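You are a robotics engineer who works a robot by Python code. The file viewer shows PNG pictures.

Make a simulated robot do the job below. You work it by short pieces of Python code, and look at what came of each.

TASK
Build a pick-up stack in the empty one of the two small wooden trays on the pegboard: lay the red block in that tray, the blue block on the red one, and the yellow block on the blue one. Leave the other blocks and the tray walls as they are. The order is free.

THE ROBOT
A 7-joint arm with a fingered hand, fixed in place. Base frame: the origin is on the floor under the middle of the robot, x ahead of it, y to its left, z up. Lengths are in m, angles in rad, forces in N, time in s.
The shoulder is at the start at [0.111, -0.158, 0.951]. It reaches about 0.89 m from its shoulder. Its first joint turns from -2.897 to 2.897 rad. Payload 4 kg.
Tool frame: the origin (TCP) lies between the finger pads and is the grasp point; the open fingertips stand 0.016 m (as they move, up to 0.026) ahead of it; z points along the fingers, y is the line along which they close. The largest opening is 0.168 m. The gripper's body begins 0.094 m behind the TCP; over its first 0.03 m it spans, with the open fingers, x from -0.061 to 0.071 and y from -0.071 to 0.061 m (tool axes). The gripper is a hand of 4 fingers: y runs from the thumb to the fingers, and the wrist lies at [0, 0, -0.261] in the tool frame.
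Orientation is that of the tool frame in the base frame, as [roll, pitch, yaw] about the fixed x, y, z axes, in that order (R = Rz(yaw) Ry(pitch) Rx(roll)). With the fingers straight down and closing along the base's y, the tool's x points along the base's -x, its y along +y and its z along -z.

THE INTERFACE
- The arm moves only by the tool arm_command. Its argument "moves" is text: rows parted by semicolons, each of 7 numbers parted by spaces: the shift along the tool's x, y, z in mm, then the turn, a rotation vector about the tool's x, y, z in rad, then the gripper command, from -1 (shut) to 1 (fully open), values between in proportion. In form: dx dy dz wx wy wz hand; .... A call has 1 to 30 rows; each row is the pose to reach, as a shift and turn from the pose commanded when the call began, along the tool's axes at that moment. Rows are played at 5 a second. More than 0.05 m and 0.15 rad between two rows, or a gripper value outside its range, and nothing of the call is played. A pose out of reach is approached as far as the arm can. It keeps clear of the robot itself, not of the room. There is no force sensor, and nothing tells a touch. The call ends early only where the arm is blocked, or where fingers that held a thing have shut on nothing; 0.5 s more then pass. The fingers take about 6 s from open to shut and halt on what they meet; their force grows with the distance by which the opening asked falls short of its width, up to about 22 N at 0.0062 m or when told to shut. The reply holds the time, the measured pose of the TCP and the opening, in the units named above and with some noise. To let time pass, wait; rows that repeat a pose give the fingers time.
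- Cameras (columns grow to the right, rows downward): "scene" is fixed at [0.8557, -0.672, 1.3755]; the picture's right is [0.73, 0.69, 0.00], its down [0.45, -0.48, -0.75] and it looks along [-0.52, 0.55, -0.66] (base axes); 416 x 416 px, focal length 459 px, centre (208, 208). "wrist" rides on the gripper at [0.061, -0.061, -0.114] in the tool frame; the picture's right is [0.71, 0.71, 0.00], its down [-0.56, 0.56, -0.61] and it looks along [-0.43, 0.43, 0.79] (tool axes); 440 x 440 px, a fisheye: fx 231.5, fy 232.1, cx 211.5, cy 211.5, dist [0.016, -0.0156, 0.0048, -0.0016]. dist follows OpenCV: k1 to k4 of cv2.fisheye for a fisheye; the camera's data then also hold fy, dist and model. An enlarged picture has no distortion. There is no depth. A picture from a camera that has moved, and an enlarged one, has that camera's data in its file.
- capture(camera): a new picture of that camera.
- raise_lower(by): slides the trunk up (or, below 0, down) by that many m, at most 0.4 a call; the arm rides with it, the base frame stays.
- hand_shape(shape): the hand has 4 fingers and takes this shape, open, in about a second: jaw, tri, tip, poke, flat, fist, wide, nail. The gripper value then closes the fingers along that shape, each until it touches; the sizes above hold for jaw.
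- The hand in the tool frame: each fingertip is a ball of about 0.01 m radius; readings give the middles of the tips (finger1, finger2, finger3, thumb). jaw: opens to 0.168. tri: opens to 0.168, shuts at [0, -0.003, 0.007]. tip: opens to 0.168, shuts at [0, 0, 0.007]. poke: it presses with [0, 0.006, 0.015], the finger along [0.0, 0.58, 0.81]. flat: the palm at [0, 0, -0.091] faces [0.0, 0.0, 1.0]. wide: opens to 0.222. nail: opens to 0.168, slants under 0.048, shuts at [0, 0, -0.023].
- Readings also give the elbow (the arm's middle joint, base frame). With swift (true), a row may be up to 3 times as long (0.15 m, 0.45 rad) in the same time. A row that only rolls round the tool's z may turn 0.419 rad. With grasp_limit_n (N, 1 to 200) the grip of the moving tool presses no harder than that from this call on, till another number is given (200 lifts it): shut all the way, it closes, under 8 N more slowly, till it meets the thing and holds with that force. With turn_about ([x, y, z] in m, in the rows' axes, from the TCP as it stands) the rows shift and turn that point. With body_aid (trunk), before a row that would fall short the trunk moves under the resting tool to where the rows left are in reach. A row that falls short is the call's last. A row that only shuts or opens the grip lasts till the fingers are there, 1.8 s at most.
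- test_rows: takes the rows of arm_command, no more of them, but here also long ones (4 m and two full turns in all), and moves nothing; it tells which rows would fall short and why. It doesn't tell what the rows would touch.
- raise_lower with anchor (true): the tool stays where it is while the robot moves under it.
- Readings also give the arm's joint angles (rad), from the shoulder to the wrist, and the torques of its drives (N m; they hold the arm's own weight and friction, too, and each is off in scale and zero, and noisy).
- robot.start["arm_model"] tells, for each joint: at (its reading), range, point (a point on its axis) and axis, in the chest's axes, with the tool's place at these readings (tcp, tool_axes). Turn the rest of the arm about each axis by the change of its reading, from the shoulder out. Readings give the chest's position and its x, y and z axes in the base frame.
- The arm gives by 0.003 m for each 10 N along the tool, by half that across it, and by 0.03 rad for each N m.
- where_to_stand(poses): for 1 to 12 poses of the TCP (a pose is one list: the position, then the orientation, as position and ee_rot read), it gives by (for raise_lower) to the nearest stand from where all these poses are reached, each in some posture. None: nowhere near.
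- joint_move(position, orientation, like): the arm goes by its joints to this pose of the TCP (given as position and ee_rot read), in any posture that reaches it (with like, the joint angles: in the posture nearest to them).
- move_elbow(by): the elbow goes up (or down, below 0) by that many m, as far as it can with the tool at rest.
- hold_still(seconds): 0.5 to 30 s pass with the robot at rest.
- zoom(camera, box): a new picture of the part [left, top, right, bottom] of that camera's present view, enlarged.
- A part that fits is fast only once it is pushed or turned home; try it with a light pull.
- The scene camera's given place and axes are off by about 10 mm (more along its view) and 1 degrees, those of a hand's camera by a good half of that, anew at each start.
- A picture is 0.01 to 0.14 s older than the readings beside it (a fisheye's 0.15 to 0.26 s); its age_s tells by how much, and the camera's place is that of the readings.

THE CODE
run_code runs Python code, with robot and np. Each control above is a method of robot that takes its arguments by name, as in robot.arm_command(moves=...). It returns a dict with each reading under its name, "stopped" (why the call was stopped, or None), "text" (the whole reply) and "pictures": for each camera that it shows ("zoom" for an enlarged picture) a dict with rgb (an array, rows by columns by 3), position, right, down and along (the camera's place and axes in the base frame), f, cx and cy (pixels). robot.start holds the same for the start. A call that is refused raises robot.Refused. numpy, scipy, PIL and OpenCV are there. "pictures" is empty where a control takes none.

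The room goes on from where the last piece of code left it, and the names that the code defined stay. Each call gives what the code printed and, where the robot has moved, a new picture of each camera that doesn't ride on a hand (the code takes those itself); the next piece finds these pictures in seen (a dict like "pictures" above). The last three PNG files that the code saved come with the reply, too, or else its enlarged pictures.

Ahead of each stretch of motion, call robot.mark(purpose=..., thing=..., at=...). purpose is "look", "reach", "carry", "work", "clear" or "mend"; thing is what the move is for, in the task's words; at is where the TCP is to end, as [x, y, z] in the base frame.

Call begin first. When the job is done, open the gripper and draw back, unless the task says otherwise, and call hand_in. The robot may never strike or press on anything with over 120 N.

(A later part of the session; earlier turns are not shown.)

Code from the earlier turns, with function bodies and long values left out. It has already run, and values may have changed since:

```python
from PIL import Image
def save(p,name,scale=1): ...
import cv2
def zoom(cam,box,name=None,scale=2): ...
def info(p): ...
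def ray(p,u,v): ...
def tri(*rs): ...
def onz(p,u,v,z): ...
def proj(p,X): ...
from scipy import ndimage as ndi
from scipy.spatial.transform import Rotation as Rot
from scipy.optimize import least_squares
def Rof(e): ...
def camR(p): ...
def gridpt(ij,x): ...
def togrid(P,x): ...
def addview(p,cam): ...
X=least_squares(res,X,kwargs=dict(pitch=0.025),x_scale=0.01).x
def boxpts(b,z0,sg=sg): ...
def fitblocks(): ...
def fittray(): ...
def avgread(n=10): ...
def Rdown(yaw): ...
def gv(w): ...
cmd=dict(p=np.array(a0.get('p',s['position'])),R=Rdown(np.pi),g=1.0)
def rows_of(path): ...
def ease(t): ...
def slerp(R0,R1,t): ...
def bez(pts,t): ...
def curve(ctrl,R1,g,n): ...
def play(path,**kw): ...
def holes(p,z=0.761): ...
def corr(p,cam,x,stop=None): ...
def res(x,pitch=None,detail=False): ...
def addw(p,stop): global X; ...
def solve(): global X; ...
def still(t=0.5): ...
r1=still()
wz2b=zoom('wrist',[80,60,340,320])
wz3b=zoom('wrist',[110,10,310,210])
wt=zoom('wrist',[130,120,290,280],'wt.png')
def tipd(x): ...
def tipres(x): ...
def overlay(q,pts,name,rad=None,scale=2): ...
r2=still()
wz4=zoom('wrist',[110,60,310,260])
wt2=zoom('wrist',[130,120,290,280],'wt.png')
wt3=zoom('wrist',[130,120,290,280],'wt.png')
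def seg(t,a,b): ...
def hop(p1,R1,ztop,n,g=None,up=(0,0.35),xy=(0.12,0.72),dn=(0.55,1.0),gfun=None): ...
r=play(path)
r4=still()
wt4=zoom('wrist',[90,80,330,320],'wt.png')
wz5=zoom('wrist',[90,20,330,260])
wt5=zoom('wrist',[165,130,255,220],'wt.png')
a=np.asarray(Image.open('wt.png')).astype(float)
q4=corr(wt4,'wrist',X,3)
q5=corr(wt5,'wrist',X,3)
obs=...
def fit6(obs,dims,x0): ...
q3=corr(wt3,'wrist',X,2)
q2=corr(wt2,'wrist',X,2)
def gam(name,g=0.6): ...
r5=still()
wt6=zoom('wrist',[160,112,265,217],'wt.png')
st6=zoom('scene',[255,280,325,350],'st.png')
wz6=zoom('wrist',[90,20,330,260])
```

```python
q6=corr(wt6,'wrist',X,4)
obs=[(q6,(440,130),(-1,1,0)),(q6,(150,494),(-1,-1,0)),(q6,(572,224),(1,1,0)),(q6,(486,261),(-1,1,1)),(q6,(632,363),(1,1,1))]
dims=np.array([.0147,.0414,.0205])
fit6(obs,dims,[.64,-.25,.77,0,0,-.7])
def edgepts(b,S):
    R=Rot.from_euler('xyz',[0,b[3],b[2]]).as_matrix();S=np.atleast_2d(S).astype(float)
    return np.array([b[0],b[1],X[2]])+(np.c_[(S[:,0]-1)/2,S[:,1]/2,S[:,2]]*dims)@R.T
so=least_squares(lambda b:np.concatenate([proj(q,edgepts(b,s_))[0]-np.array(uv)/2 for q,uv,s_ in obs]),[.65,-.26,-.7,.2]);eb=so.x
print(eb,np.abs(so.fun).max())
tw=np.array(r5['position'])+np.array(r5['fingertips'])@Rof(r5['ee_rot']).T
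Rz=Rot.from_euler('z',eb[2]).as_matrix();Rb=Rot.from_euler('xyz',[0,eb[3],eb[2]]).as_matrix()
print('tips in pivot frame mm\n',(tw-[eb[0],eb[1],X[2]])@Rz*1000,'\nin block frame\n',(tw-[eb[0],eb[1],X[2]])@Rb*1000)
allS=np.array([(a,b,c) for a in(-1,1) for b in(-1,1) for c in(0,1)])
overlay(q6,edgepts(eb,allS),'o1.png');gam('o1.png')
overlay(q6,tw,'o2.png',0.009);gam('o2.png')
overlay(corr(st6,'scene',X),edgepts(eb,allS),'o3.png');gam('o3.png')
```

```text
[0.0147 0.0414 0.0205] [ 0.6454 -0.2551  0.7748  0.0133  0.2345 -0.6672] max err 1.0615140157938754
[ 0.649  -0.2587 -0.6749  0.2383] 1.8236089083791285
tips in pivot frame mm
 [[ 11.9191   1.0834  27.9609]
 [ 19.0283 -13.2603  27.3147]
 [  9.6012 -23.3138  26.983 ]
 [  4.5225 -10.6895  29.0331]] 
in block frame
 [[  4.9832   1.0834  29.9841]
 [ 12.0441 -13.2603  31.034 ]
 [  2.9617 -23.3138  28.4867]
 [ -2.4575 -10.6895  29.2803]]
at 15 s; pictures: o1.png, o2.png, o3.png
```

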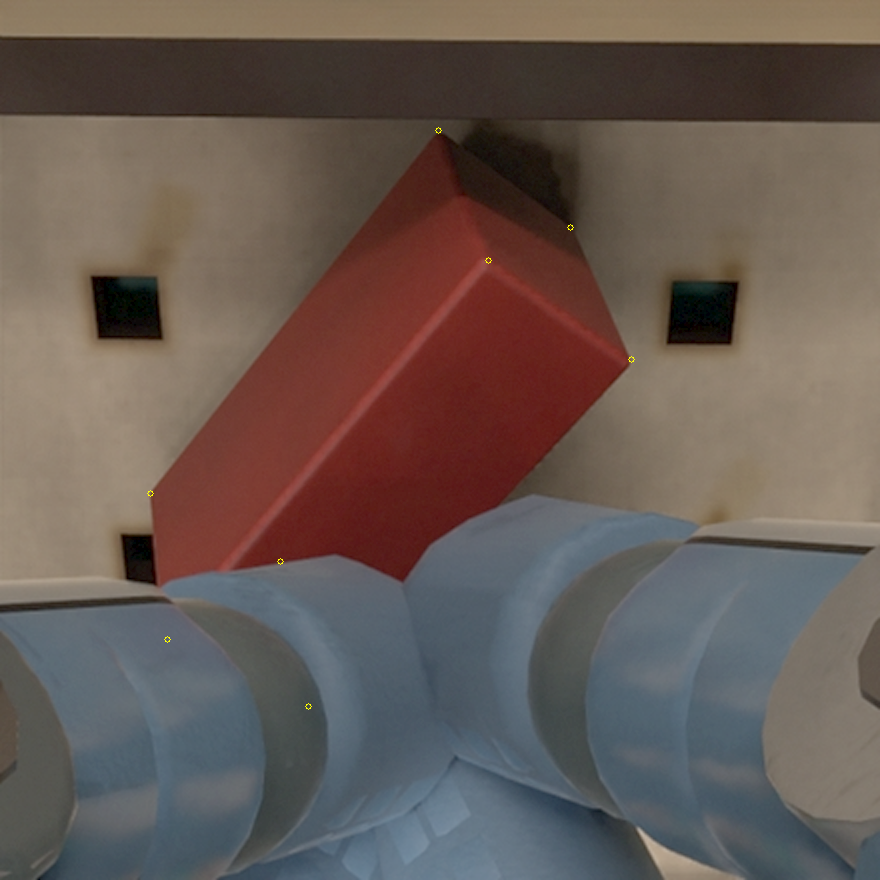

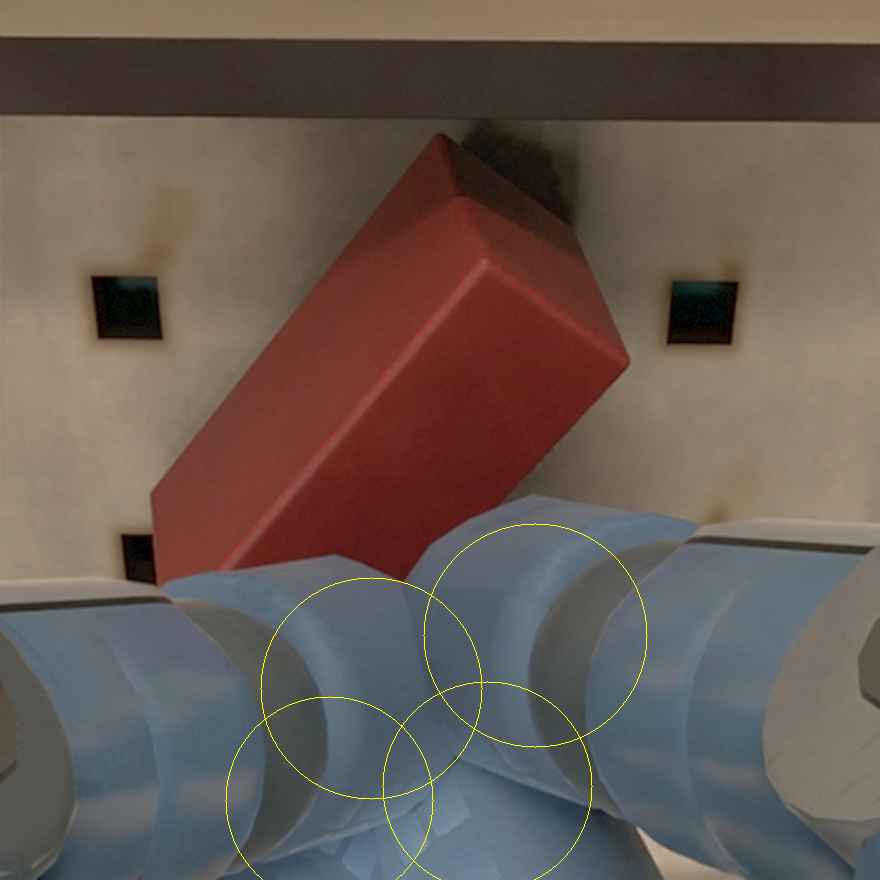

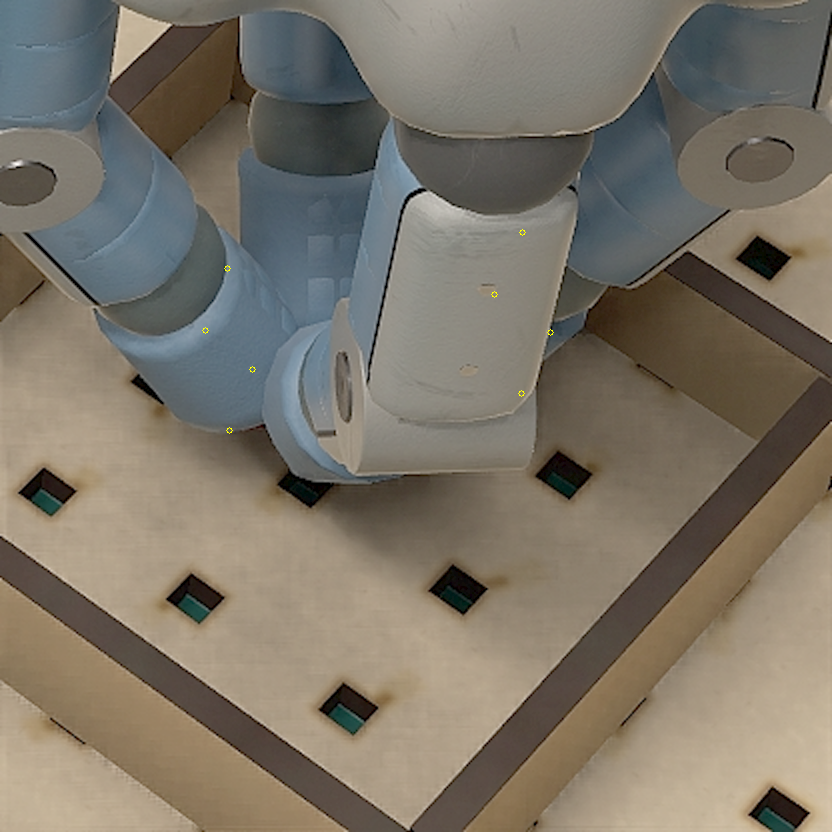

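```python
cmd.update(p=np.array(r5['position']),R=Rof(r5['ee_rot']),g=-1)
ex=Rz[:,0]
arc=[(1.2,-0.7),(3.4,-1.3),(5.7,-2.0),(7.9,-2.7),(10,-3.5),(12.5,-4.4),(16,-4.8),(20,-4.0),(24,-1.5),(26,2)]
path=[(cmd['p']+ex*a/1000+[0,0,b/1000],cmd['R'],-1) for a,b in arc]
print(path[-1][0])
robot.mark(purpose='mend',thing='red block',at=path[-1][0].tolist())
r=play(path)
r6=still()
wt7=zoom('wrist',[90,40,330,280],'wt.png');gam('wt.png')
st7=zoom('scene',[228,258,338,368],'st.png')
```

```text
[ 0.6702 -0.2908  0.7997]
stopped None t 17.4 pos [0.6687, -0.2913, 0.7988] cmd [ 0.6702 -0.2908  0.7997] rot [-3.137, 0.003, 0.789] gap 0.0001 
 tips [[0.0138, -0.0003, 0.009], [0.0, 0.0086, 0.008], [-0.0133, 0.0, 0.0081], [0.0004, -0.0073, 0.0054]] 
 q [0.368, 0.103, 0.969, 1.044, 0.007, 1.133, 0.305] tau [-0.52, -0.66, -17.88, -6.32, -0.09, -0.12, 0.03]
t 17.9 pos [0.6687, -0.291, 0.7985] cmd [ 0.6702 -0.2908  0.7997] rot [-3.137, 0.003, 0.789] gap 0.0001 
 tips [[0.0138, -0.0003, 0.009], [0.0, 0.0086, 0.008], [-0.0133, 0.0, 0.0081], [0.0004, -0.0073, 0.0054]] tau [-0.21, -0.66, -18.01, -6.51, -0.04, -0.06, -0.01]
at 18 s; pictures: scene, wt.png, st.png
```

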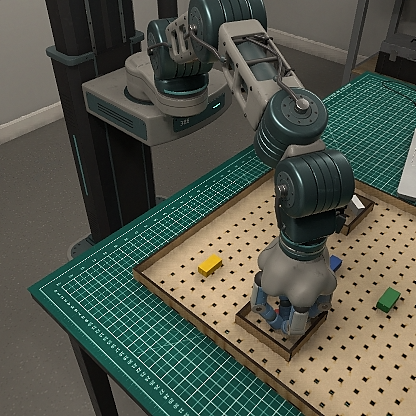

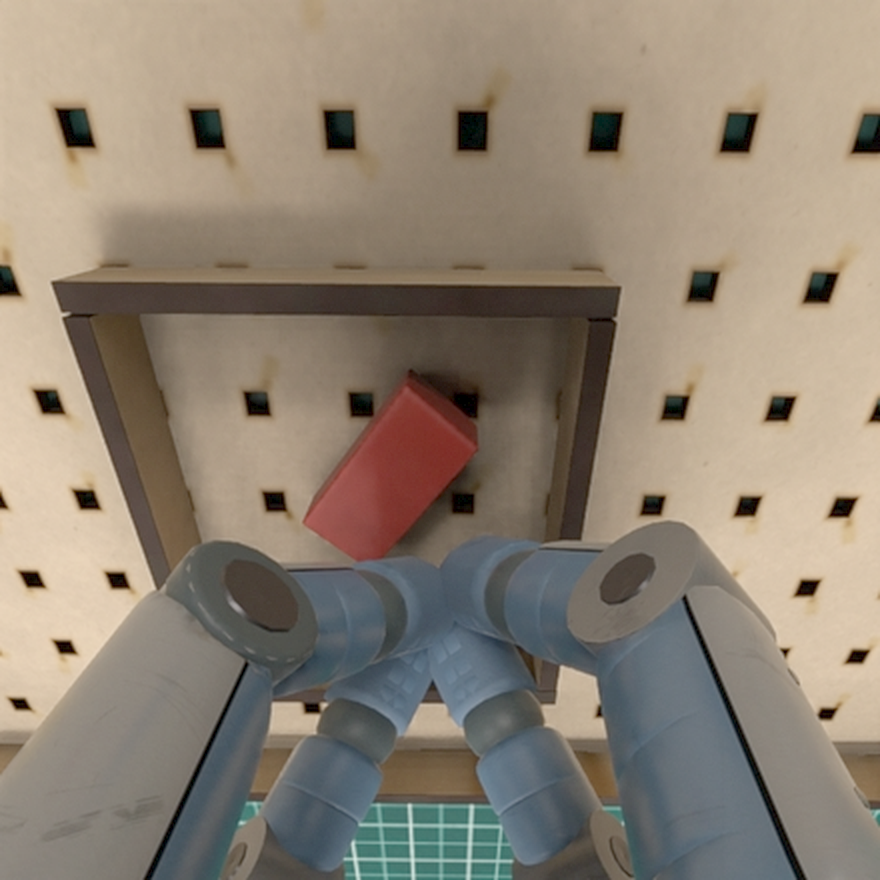

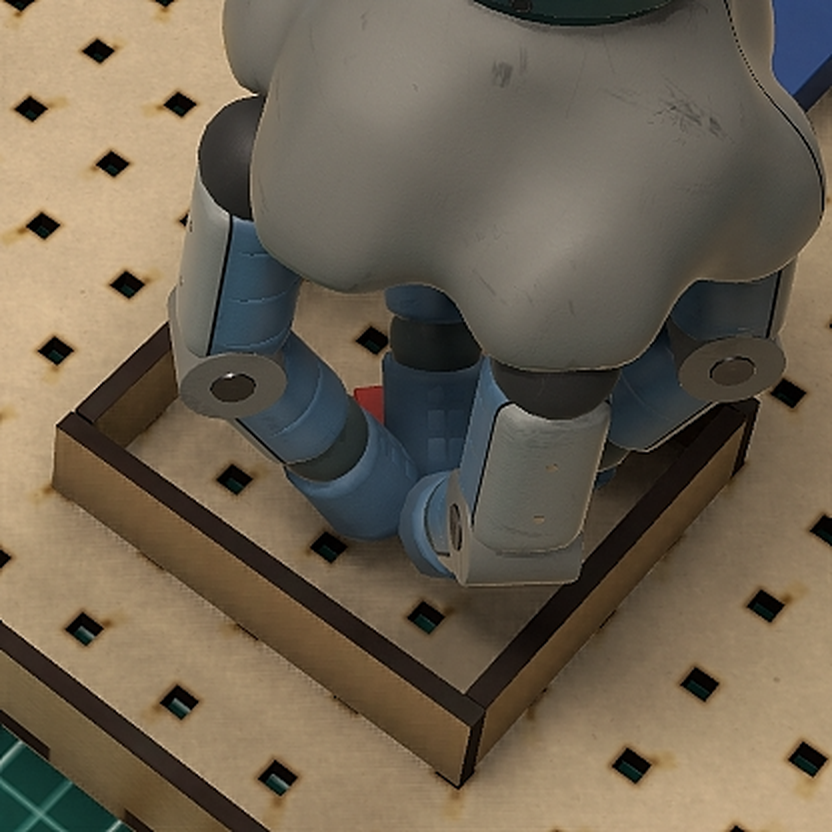

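```python
q7=corr(wt7,'wrist',X)
D=np.array([.0205,.0414,.0147])
redw=fit6([(q7,(410,368),(-1,1,0)),(q7,(408,386),(-1,1,1)),(q7,(478,448),(1,1,1)),(q7,(303,522),(-1,-1,1)),(q7,(313,497),(-1,-1,0)),(q7,(476,425),(1,1,0))],D,[.657,-.265,.77,0,0,-.67])
B=fitblocks()
tgt=np.array([B['blue'][0]+0.0003,B['blue'][1]-0.0002,0.7778])
path=hop(tgt,Rdown(np.pi/2-0.002),0.832,16,g=gv(0.056),up=(0,0.3),xy=(0.05,0.72),dn=(0.52,1.0))
t_=robot.test_rows(moves=rows_of(path))['text'];print(t_)
assert 'every row is in reach' in t_
robot.mark(purpose='reach',thing='blue block',at=tgt.tolist())
r=play(path)
r7=still()
wt8=zoom('wrist',[130,120,290,280],'wt.png')
st8=zoom('scene',[290,215,370,295],'st.png')
sred=zoom('scene',[228,268,332,372],'sred.png')
```

```text
[0.0205 0.0414 0.0147] [ 0.6558 -0.2643  0.7675 -0.0076  0.0227 -0.6972] max err 0.3906974399796468
red [ 0.5389 -0.1248  0.0007  0.0205  0.0415  0.0147] 1.22
blue [ 0.6488 -0.1249 -0.0034  0.0205  0.0412  0.0149] 0.59
yellow [ 0.4894 -0.2696  0.0068  0.0204  0.0416  0.0146] 0.81
every row is in reach
fingertips at the last pose, as now bent (base frame): [[0.648, -0.111, 0.768], [0.657, -0.125, 0.768], [0.648, -0.138, 0.768], [0.641, -0.125, 0.77]]
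stopped None t 21.5 pos [0.6471, -0.125, 0.7771] cmd [ 0.6491 -0.1251  0.7778] rot [-3.139, 0.001, 1.566] gap 0.0552 
 tips [[0.0369, 0.0001, 0.0073], [-0.0004, 0.0376, 0.0073], [-0.0371, -0.0001, 0.0067], [-0.0001, -0.0384, 0.0068]] 
 q [0.255, -0.059, 0.721, 1.588, -0.002, 0.834, -0.188] tau [-0.14, -0.61, -14.31, -4.66, -0.09, -0.11, 0.03]
t 22.0 pos [0.6471, -0.1249, 0.777] cmd [ 0.6491 -0.1251  0.7778] rot [-3.141, 0.002, 1.566] gap 0.0557 
 tips [[0.0366, 0.0002, 0.0057], [-0.0004, 0.0376, 0.0073], [-0.0371, -0.0001, 0.0067], [-0.0001, -0.0384, 0.0068]] tau [-0.38, -0.74, -14.45, -4.6, 0.06, -0.1, -0.04]
at 22 s; pictures: scene, wt.png, st.png, sred.png
```

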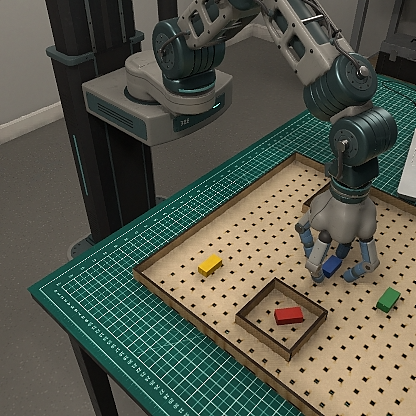

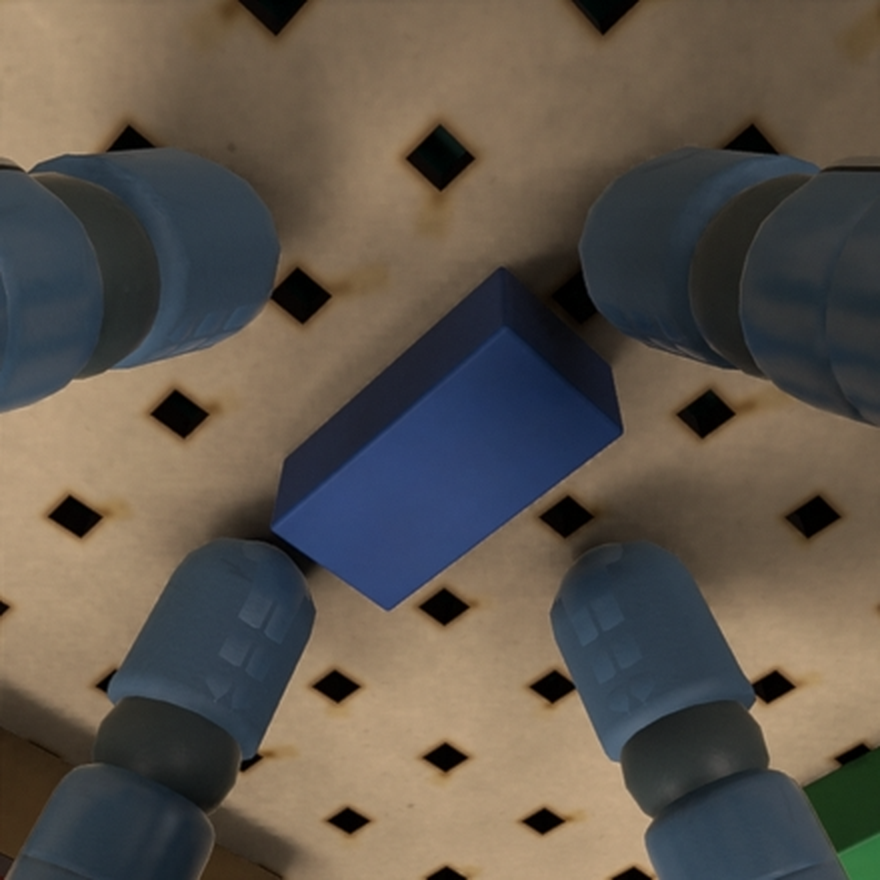

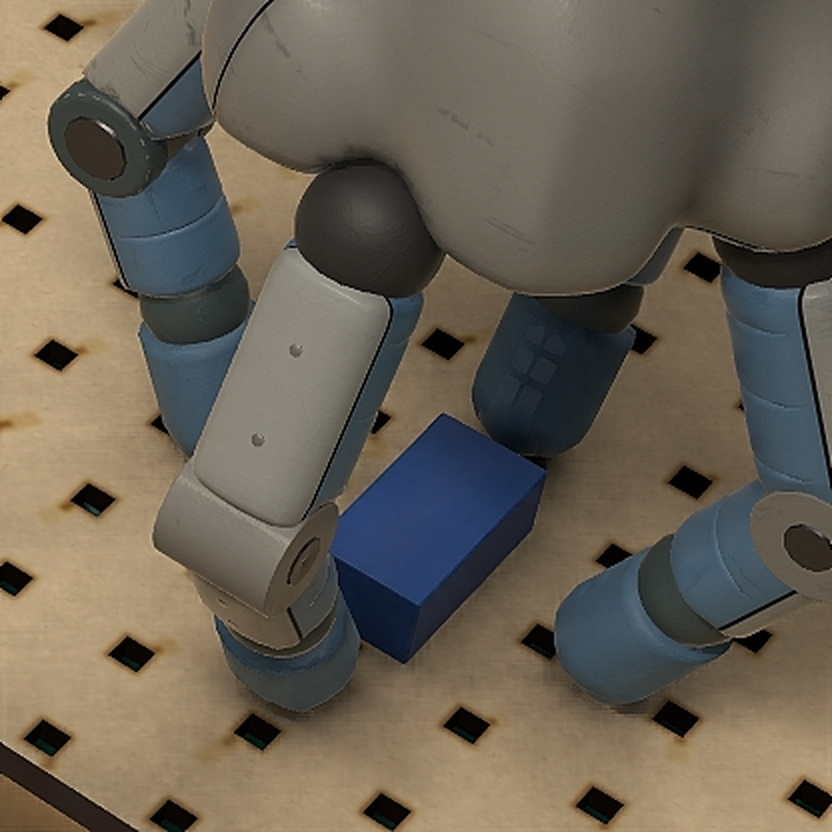

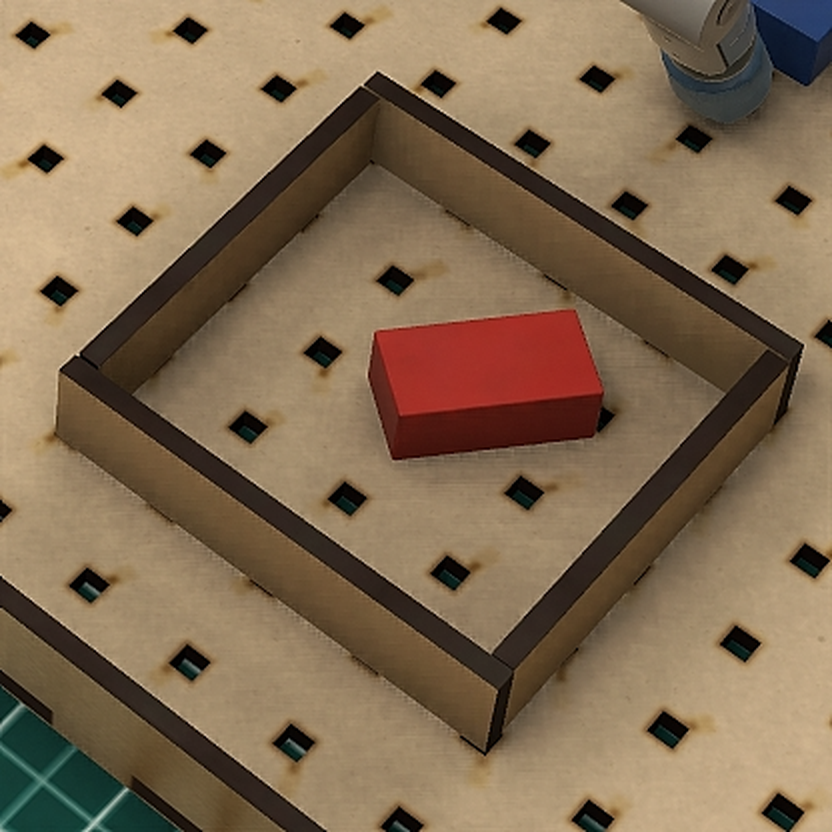

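```python
# camera pose in tool frame (from stop 1, where fingertips were fitted)
qq=corr(wt,'wrist',X,1);Rt=Rof(r1['ee_rot'])
camT=Rt.T@(qq['position']-np.array(r1['position']));camRT=Rt.T@camR(qq)
def intool(p):
    q=dict(p);q['position']=camT;q['right'],q['down'],q['along']=camRT.T;return q
def truepose(ps):
    dat=[]
    for p in ps:
        q=corr(p,'wrist',X);h=holes(q,X[2])
        if len(h)==0: continue
        g=togrid(np.array([onz(q,u,v,X[2]) for u,v in h]),X);ij=np.round(g);ok=np.abs(g-ij).max(1)<0.3
        dat.append((p,h[ok],gridpt(ij[ok],X)))
    def f(d):
        x=X.copy();x[11:17]+=d
        return np.concatenate([(proj(corr(p,'wrist',x),G)-h).ravel() for p,h,G in dat]+[d[3:]/0.004*0.2])
    so=least_squares(f,np.zeros(6),x_scale=.001,loss='soft_l1',f_scale=0.2)
    x=X.copy();x[11:17]+=so.x;q=corr(ps[0],'wrist',x)
    R=camR(q)@camRT.T;P=q['position']-R@camT
    print('n',sum(len(d[1]) for d in dat),'rms',so.fun.std().round(3),'true TCP',P,Rot.from_matrix(R).as_euler('xyz'))
    return P,R
truepose([wz2b,wz3b]);print(r1['position'])
truepose([wz4,wt2]);print(r2['position'])
truepose([wz6]);print(r5['position'])
truepose([wt7]);print(r6['position'])
wz8=zoom('wrist',[90,30,330,270])
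P8,R8=truepose([wz8,wt8]);print(r7['position'])
q=intool(wt8)
fit6([(q,(502,265),(-1,1,0)),(q,(506,326),(-1,1,1)),(q,(624,432),(1,1,1)),(q,(388,611),(1,-1,1)),(q,(270,529),(-1,-1,1)),(q,(284,459),(-1,-1,0)),(q,(611,364),(1,1,0))],D,[0,0,.008,np.pi,0,np.pi/2])
q=intool(wt2)
fit6([(q,(487,259),(-1,1,0)),(q,(491,319),(-1,1,1)),(q,(607,423),(1,1,1)),(q,(374,601),(1,-1,1)),(q,(258,518),(-1,-1,1)),(q,(273,451),(-1,-1,0)),(q,(596,357),(1,1,0))],D,[0,0,.008,np.pi,0,np.pi/2])
q=corr(sred,'scene',X)
c=np.array([(576,309),(603,392),(399,416),(375,331),(368,376),(392,461),(594,436)])/2
so=least_squares(lambda b:(proj(q,boxpts(b,X[2]))-c).ravel(),[.656,-.264,-.7,.02,.04,.015]);RED=so.x;print('red',RED,np.abs(so.fun).max())
```

```text
n 94 rms 0.067 true TCP [ 0.5372 -0.1254  0.8473] [-3.1379  0.0001  1.57  ]
[0.5372, -0.1254, 0.8473]
n 35 rms 0.084 true TCP [ 0.539  -0.1245  0.7805] [-3.1387  0.0004  1.571 ]
[0.5395, -0.1235, 0.7792]
n 37 rms 0.289 true TCP [ 0.6486 -0.2747  0.7993] [-3.1388  0.0046  0.7893]
[0.6499, -0.2746, 0.7977]
n 24 rms 0.07 true TCP [ 0.6678 -0.2915  0.7997] [-3.1366  0.0051  0.79  ]
[0.6687, -0.291, 0.7985]
n 36 rms 1.02 true TCP [ 0.6473 -0.1256  0.7786] [-3.1399 -0.0009  1.566 ]
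[0.6471, -0.1249, 0.777]
[0.0205 0.0414 0.0147] [ 0.0008  0.001   0.0086  3.149  -0.0133  1.5611] max err 0.8184599893885434
[0.0205 0.0414 0.0147] [-0.0007 -0.      0.011   3.1467 -0.014   1.5674] max err 1.0022541146060462
red [ 0.6554 -0.2638 -0.6898  0.0204  0.0416  0.0149] 0.5182387298543745
at 22 s; pictures: 077_zoom.png
```

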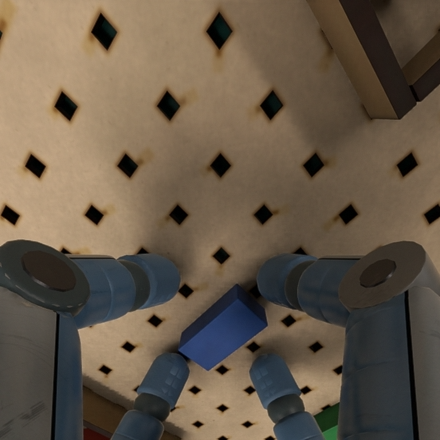

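```python
r=play([(cmd['p']+[0.001,0.0006,0],cmd['R'],-1)]*2,grasp_limit_n=4)
r8=still()
wt9=zoom('wrist',[160,150,270,260],'wt.png');gam('wt.png')
st9=zoom('scene',[290,215,370,295],'st.png')
```

```text
stopped None t 22.9 pos [0.6496, -0.1247, 0.7769] cmd [ 0.6501 -0.1245  0.7778] rot [-3.141, 0.001, 1.566] gap 0.0338 
 tips [[0.03, -0.0001, 0.0064], [-0.0004, 0.0278, 0.0075], [-0.0289, -0.0002, 0.0072], [0.0, -0.0259, 0.0068]] 
 q [0.253, -0.061, 0.723, 1.583, -0.002, 0.836, -0.185] tau [0.01, -0.55, -13.93, -4.75, 0.04, -0.14, 0.01]
t 23.6 pos [0.6481, -0.1254, 0.7769] cmd [ 0.6501 -0.1245  0.7778] rot [-3.139, 0.001, 1.566] gap 0.0197 
 tips [[0.03, -0.0001, 0.0064], [0.0003, 0.0198, 0.0078], [-0.0289, -0.0002, 0.0072], [0.0002, -0.0173, 0.0088]] tau [-0.22, -0.75, -13.61, -5.41, 0.09, -0.43, -0.03]
at 24 s; pictures: scene, wt.png, st.png
```

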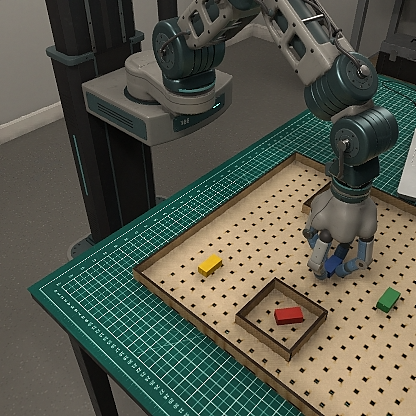

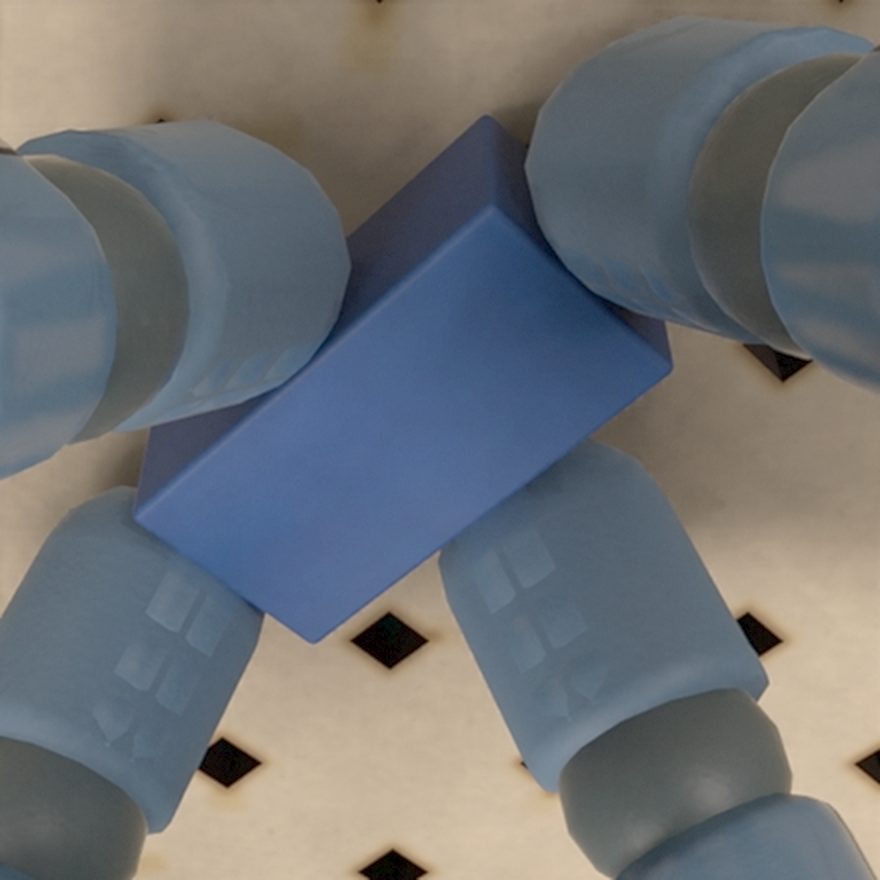

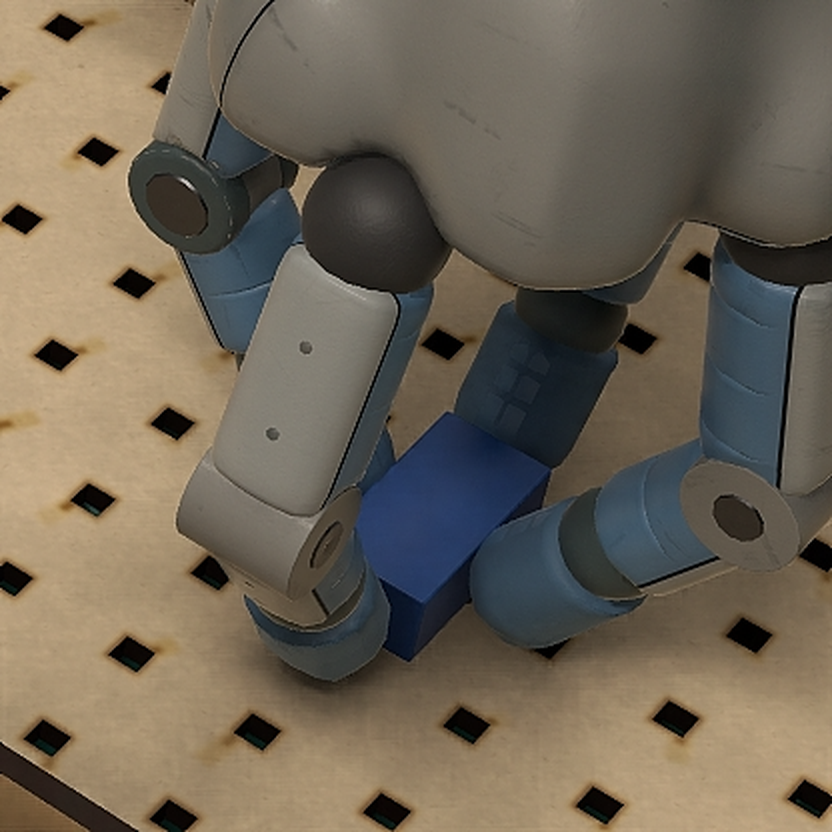

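```python
def colmask(rgb,name):
    a=np.asarray(rgb).astype(float)+1;r_,g_,b_=a[...,0],a[...,1],a[...,2]
    return dict(blue=(b_/g_>1.5)&(b_/r_>1.5),red=(r_/g_>2.2),yellow=(r_/b_>3.5)&(g_/b_>2.3))[name]
robot.mark(purpose='carry',thing='blue block',at=[float(RED[0]),float(RED[1]),0.793])
r=play(curve([cmd['p']+[0,0,0.009]],cmd['R'],-1,3))
r9=still()
wa=zoom('wrist',[160,150,270,260],'wa.png');gam('wa.png')
r9b=still(1.0)
wb=zoom('wrist',[160,150,270,260],'wb.png');gam('wb.png')
for w in (wt9,wa,wb):
    m=ndi.binary_opening(colmask(cv2.GaussianBlur(w['rgb'],(0,0),1),'blue'),iterations=2);ys,xs=np.nonzero(m);print(m.sum(),xs.mean(),ys.mean(),ys.max(),xs.min(),xs.max())
st9=zoom('scene',[290,215,370,295],'st.png')
```

```text
stopped None t 24.6 pos [0.6474, -0.1243, 0.7869] cmd [ 0.6501 -0.1245  0.7868] rot [-3.139, 0.002, 1.566] gap 0.0227 
 tips [[0.0286, 0.0006, 0.0075], [0.0, 0.0198, 0.0069], [-0.0276, 0.0, 0.0069], [-0.0005, -0.0151, 0.0062]] 
 q [0.251, -0.061, 0.7, 1.587, 0.0, 0.855, -0.185] tau [-0.23, -0.77, -14.96, -5.6, -0.04, -0.06, 0.01]
t 25.1 pos [0.6475, -0.1242, 0.7866] cmd [ 0.6501 -0.1245  0.7868] rot [-3.139, 0.002, 1.566] gap 0.0227 
 tips [[0.0286, 0.0006, 0.0075], [0.0, 0.0198, 0.0069], [-0.0276, 0.0, 0.0069], [-0.0005, -0.0151, 0.0062]] tau [0.0, -0.71, -15.07, -5.84, -0.05, -0.08, -0.01]
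t 26.1 pos [0.6475, -0.1242, 0.7866] cmd [ 0.6501 -0.1245  0.7868] rot [-3.139, 0.002, 1.566] gap 0.0227 
 tips [[0.0286, 0.0006, 0.0075], [0.0, 0.0198, 0.0069], [-0.0276, 0.0, 0.0069], [-0.0005, -0.0151, 0.0062]] tau [0.01, -0.62, -15.28, -5.8, -0.04, -0.08, -0.01]
29177 202.69280597731088 209.13685437159407 319 67 334
28684 204.5690977548459 211.61333844652071 321 68 336
28830 204.79906347554632 210.9041623309053 321 68 336
at 26 s; pictures: scene, wa.png, wb.png, st.png
```

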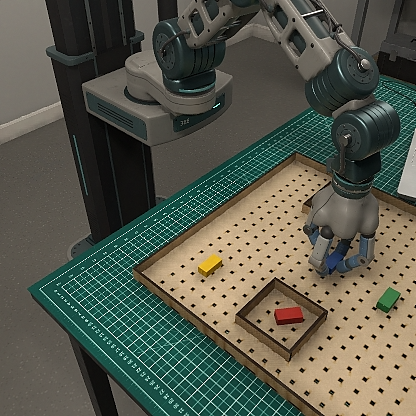

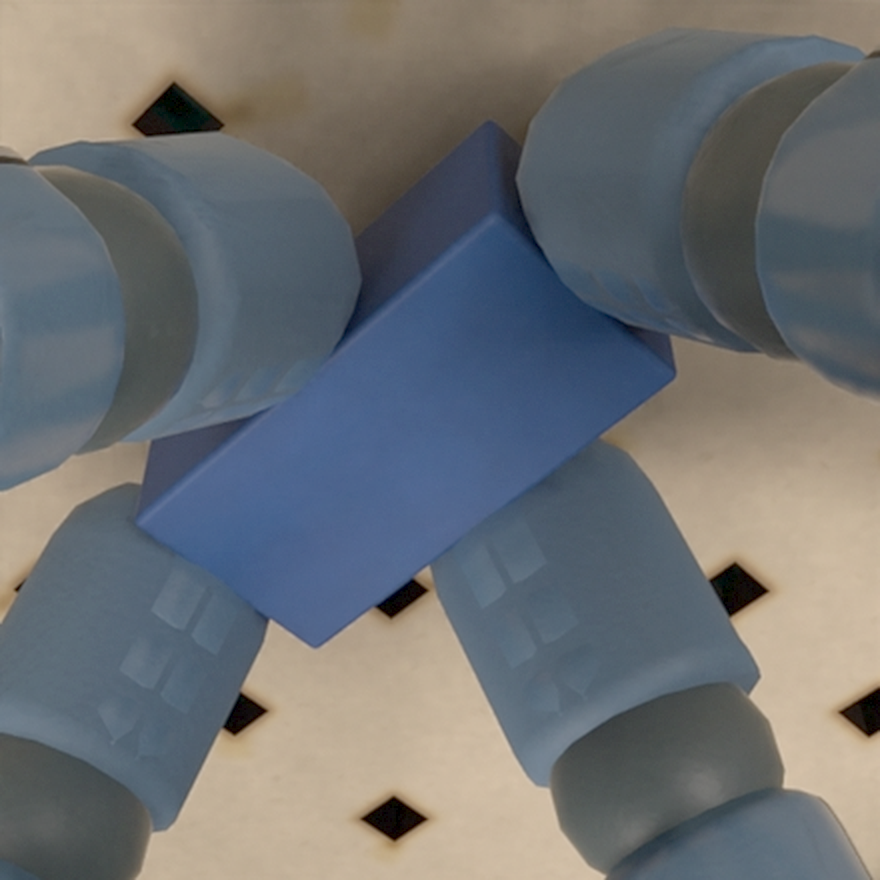

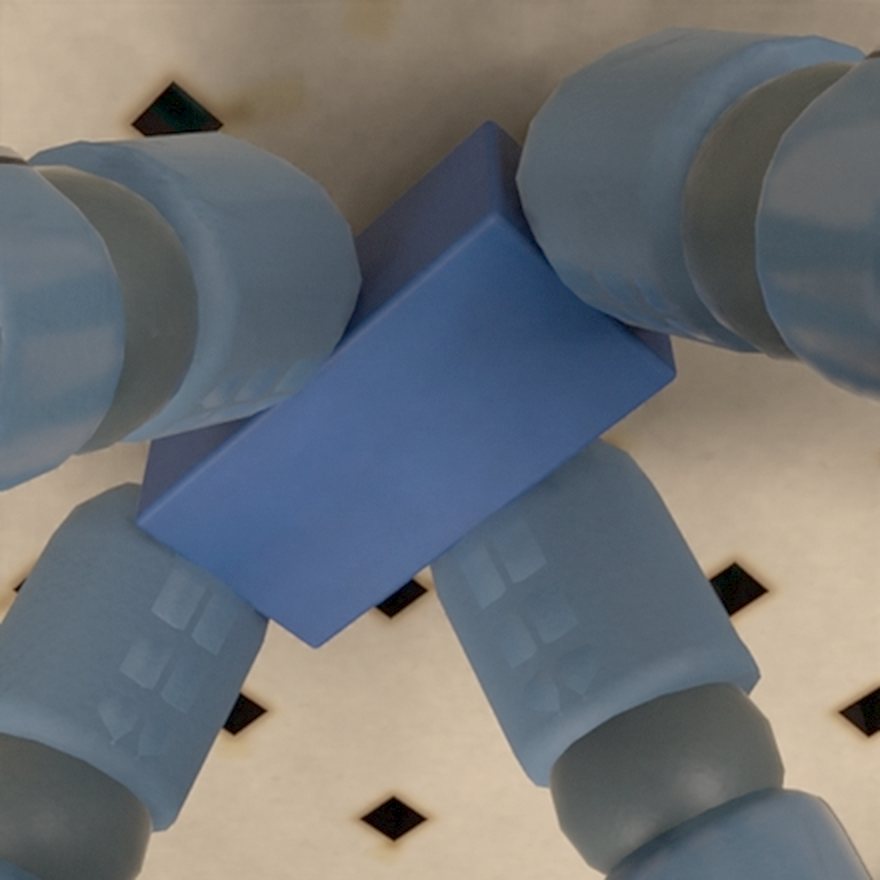

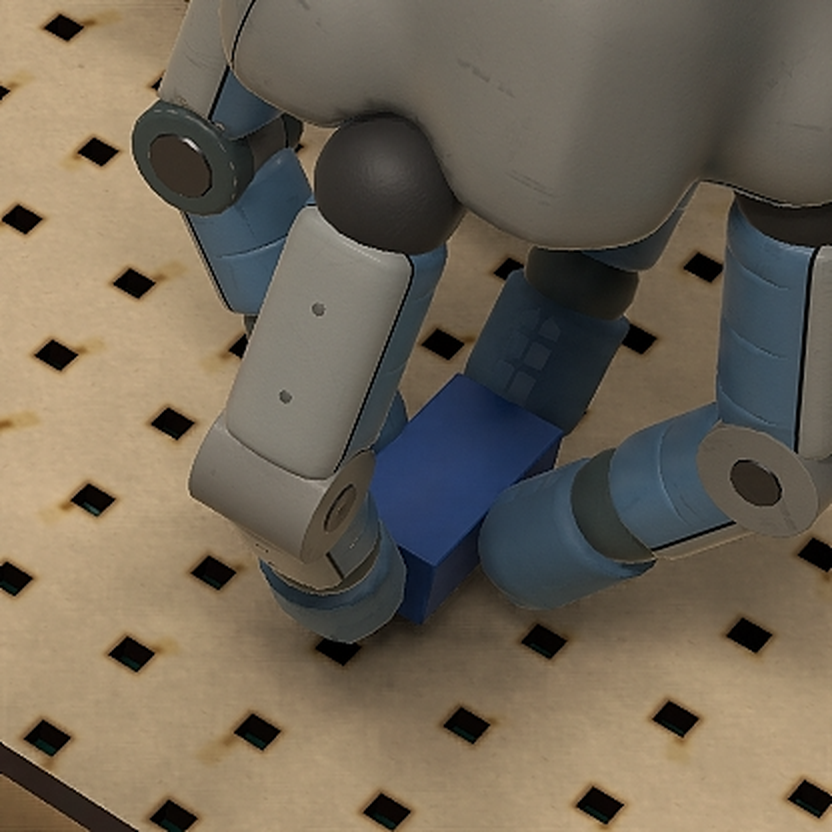

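```python
q=intool(wb)
bt=fit6([(q,(490,118),(-1,1,0)),(q,(497,213),(-1,1,1)),(q,(677,374),(1,1,1)),(q,(316,649),(1,-1,1)),(q,(135,522),(-1,-1,1))],D,[0,0,.008,np.pi,0,np.pi/2])
Rp=Rdown(np.pi/2+RED[2])
off=np.array(r9b['position'])-cmd['p'];print('meas-cmd',off)
want=np.array([RED[0],RED[1],X[2]+0.0148+0.0074])-Rp@bt[:3];print('true TCP at contact',want)
pl=want+[0.0020,0,0.004]
path=hop(pl,Rp,0.818,17,up=(0,0.3),xy=(0.03,0.85),dn=(0.72,1.0))
for p_,R_,g_ in path: print(p_)
t_=robot.test_rows(moves=rows_of(path))['text'];print(t_)
assert 'every row is in reach' in t_
r=play(path)
r10=still()
wc=zoom('wrist',[160,150,270,260],'wc.png');gam('wc.png')
wz10=zoom('wrist',[90,20,330,260],'wz.png');gam('wz.png')
st10=zoom('scene',[250,270,330,350],'st.png')
P10,R10=truepose([wz10])
```

```text
[0.0205 0.0414 0.0147] [ 0.0006  0.001   0.0091  3.1435 -0.0112  1.5654] max err 0.46597626971421846
meas-cmd [-0.0026  0.0003 -0.0002]
true TCP at contact [ 0.6543 -0.2636  0.7929]
[ 0.6501 -0.125   0.7899]
[ 0.6503 -0.129   0.7974]
[ 0.6506 -0.1363  0.8065]
[ 0.651  -0.1463  0.8143]
[ 0.6516 -0.1585  0.818 ]
[ 0.6522 -0.1722  0.818 ]
[ 0.6529 -0.1869  0.818 ]
[ 0.6535 -0.2018  0.818 ]
[ 0.6542 -0.2164  0.818 ]
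[ 0.6548 -0.2301  0.818 ]
[ 0.6553 -0.2423  0.818 ]
[ 0.6558 -0.2522  0.818 ]
[ 0.6561 -0.2594  0.8166]
[ 0.6563 -0.2632  0.8115]
[ 0.6563 -0.2636  0.805 ]
[ 0.6563 -0.2636  0.7993]
[ 0.6563 -0.2636  0.7969]
every row is in reach
fingertips at the last pose, as now bent (base frame): [[0.674, -0.241, 0.788], [0.671, -0.276, 0.788], [0.638, -0.285, 0.788], [0.643, -0.253, 0.788]]
stopped None t 29.8 pos [0.6564, -0.2617, 0.7951] cmd [ 0.6563 -0.2636  0.7969] rot [-3.14, -0.001, 0.883] gap 0.0226 
 tips [[0.0286, 0.0006, 0.0075], [0.0, 0.0198, 0.0069], [-0.0276, 0.0, 0.0069], [-0.0005, -0.0151, 0.0062]] 
 q [0.337, 0.108, 0.867, 1.248, -0.005, 1.028, 0.248] tau [-0.27, -0.58, -17.15, -5.99, 0.0, -0.13, -0.02]
t 30.3 pos [0.6564, -0.2617, 0.7953] cmd [ 0.6563 -0.2636  0.7969] rot [-3.14, -0.001, 0.883] gap 0.0226 
 tips [[0.0286, 0.0006, 0.0075], [0.0, 0.0198, 0.0069], [-0.0276, 0.0, 0.0069], [-0.0005, -0.0151, 0.0062]] tau [-0.18, -0.7, -17.15, -6.3, -0.07, -0.07, -0.03]
n 28 rms 0.056 true TCP [ 0.6556 -0.2632  0.7962] [-3.1385 -0.0013  0.8839]
at 30 s; pictures: scene, wc.png, wz.png, st.png
```

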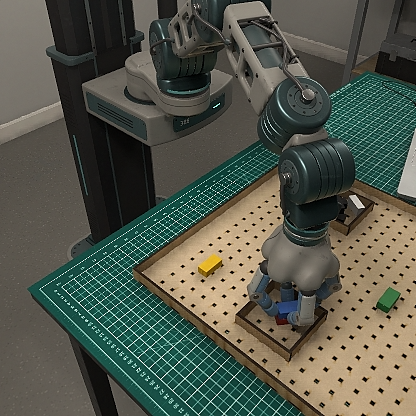

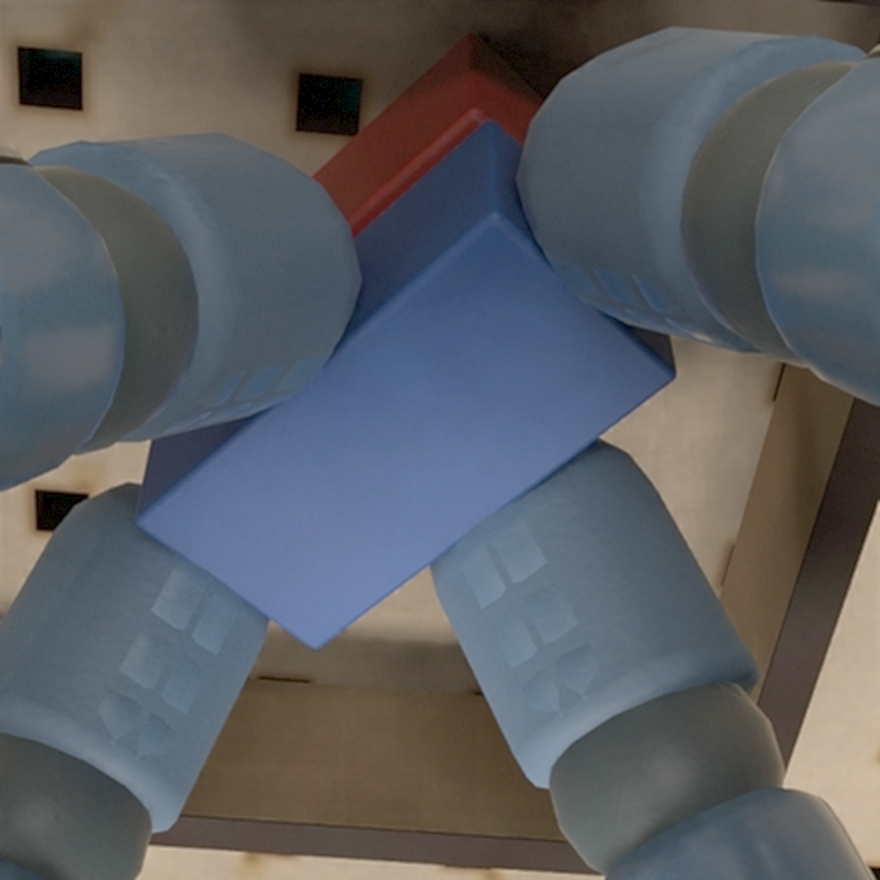

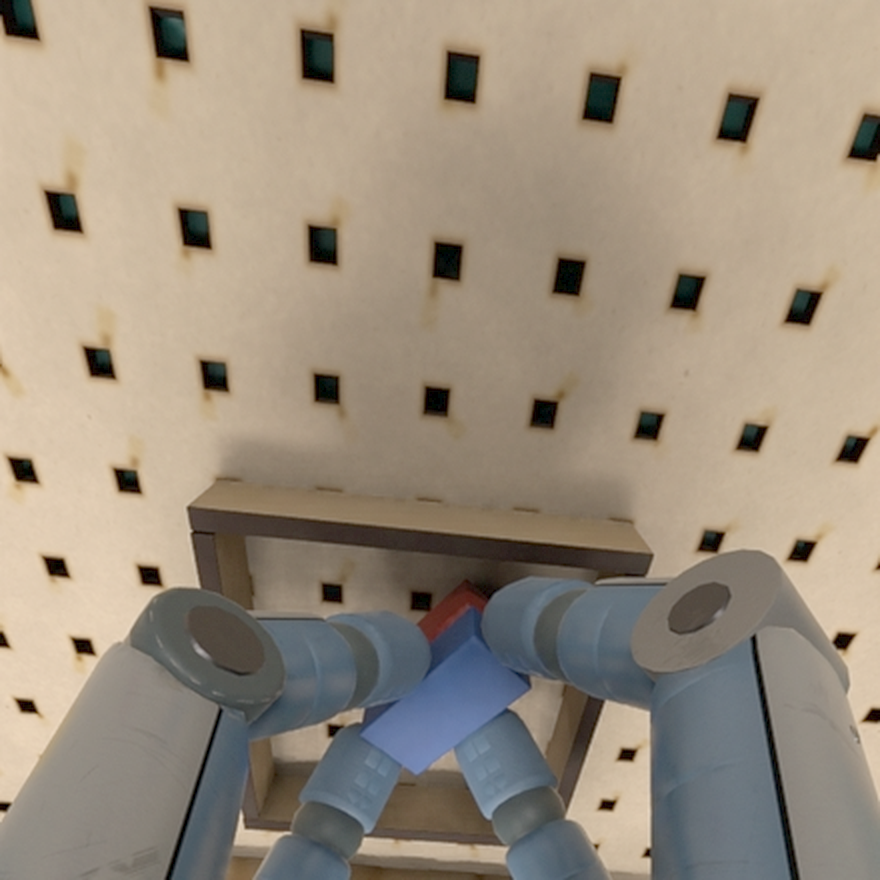

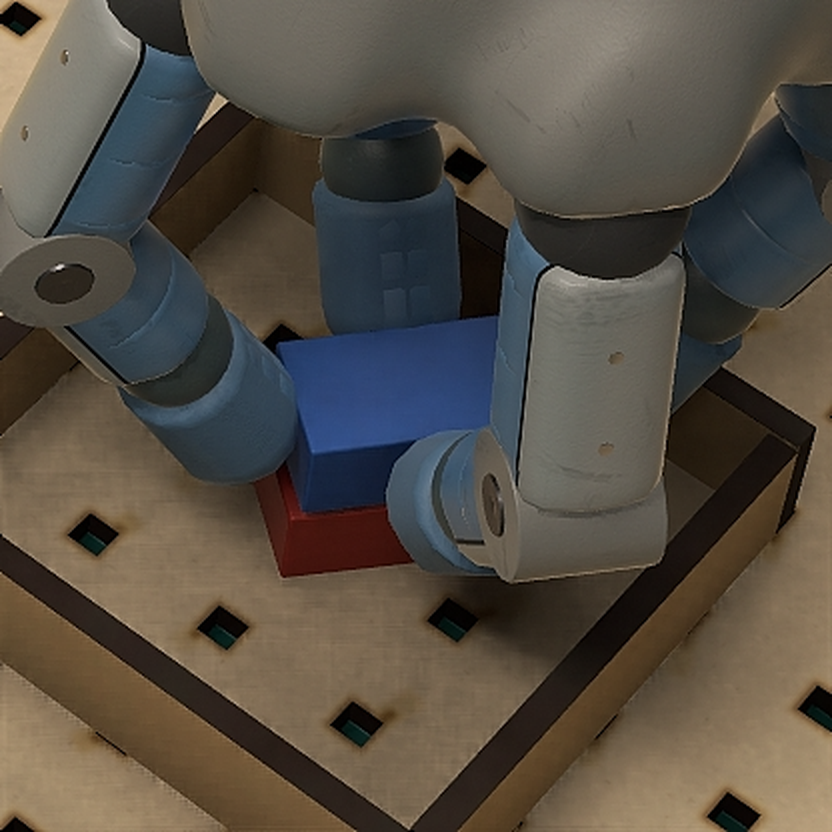

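```python
def reloff(qs,Ps,ds,qw,Pw,dw):
    f=lambda d:np.r_[(proj(qs,Ps+d)-proj(qs,Ps))[0]-np.array(ds)/2,(proj(qw,Pw+d)-proj(qw,Pw))[0]-np.array(dw)/2]
    so=least_squares(f,np.zeros(3),x_scale=.001);print('offset mm',so.x*1000,so.fun);return so.x
rp=boxpts(RED,X[2])
d=reloff(corr(st10,'scene',X),rp[2],(13,-6),corr(wc,'wrist',X),rp[0],(12,10))
print('by holes mm',(P10-want)*1000)
```

```text
offset mm [1.034  0.4421 2.3851] [-2.0949 -0.6786  1.1395 -0.317 ]
by holes mm [1.3065 0.393  3.2772]
at 30 s; pictures: none, as the robot has not moved
```

```python
r=play(curve([cmd['p']+[-0.0014,-0.0007,-0.0034]],cmd['R'],-1,3))
print(np.array(r['position'])-r10['position'])
assert r['stopped'] is None and r['position'][2]<r10['position'][2]-0.0018
robot.mark(purpose='clear',thing='blue block',at=(cmd['p']+[0,0,0.03]).tolist())
r=play([(cmd['p'].copy(),cmd['R'],gv(0.048))])
r11=still()
wd=zoom('wrist',[140,120,290,270],'wd.png');gam('wd.png')
st11=zoom('scene',[250,270,330,350],'st.png')
```

```text
stopped None t 31.2 pos [0.6544, -0.2648, 0.7925] cmd [ 0.6549 -0.2643  0.7935] rot [-3.14, -0.003, 0.883] gap 0.0212 
 tips [[0.0286, 0.0006, 0.0075], [0.0, 0.0198, 0.0069], [-0.0276, 0.0, 0.0069], [-0.0005, -0.0151, 0.0062]] 
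 q [0.337, 0.112, 0.864, 1.26, -0.005, 1.018, 0.244] tau [-0.04, -0.3, -16.54, -5.56, -0.08, -0.1, -0.03]
[-0.002  -0.0031 -0.0028]
stopped None t 32.4 pos [0.6539, -0.2632, 0.7909] cmd [ 0.6549 -0.2643  0.7935] rot [-3.14, -0.001, 0.883] gap 0.0465 
 tips [[0.0339, -0.0007, 0.0075], [-0.0004, 0.0335, 0.0064], [-0.0337, 0.0001, 0.0069], [-0.0002, -0.0335, 0.0068]] 
 q [0.337, 0.11, 0.866, 1.262, -0.005, 1.016, 0.244] tau [-0.05, -0.75, -17.06, -6.26, -0.07, -0.07, -0.02]
t 33.0 pos [0.654, -0.2632, 0.7909] cmd [ 0.6549 -0.2643  0.7935] rot [-3.14, -0.001, 0.883] gap 0.0463 
 tips [[0.0339, -0.0007, 0.0075], [-0.0004, 0.0335, 0.0064], [-0.0337, 0.0001, 0.0069], [-0.0002, -0.0335, 0.0068]] tau [-0.01, -0.77, -16.91, -6.23, -0.05, -0.07, -0.01]
at 33 s; pictures: scene, wd.png, st.png
```

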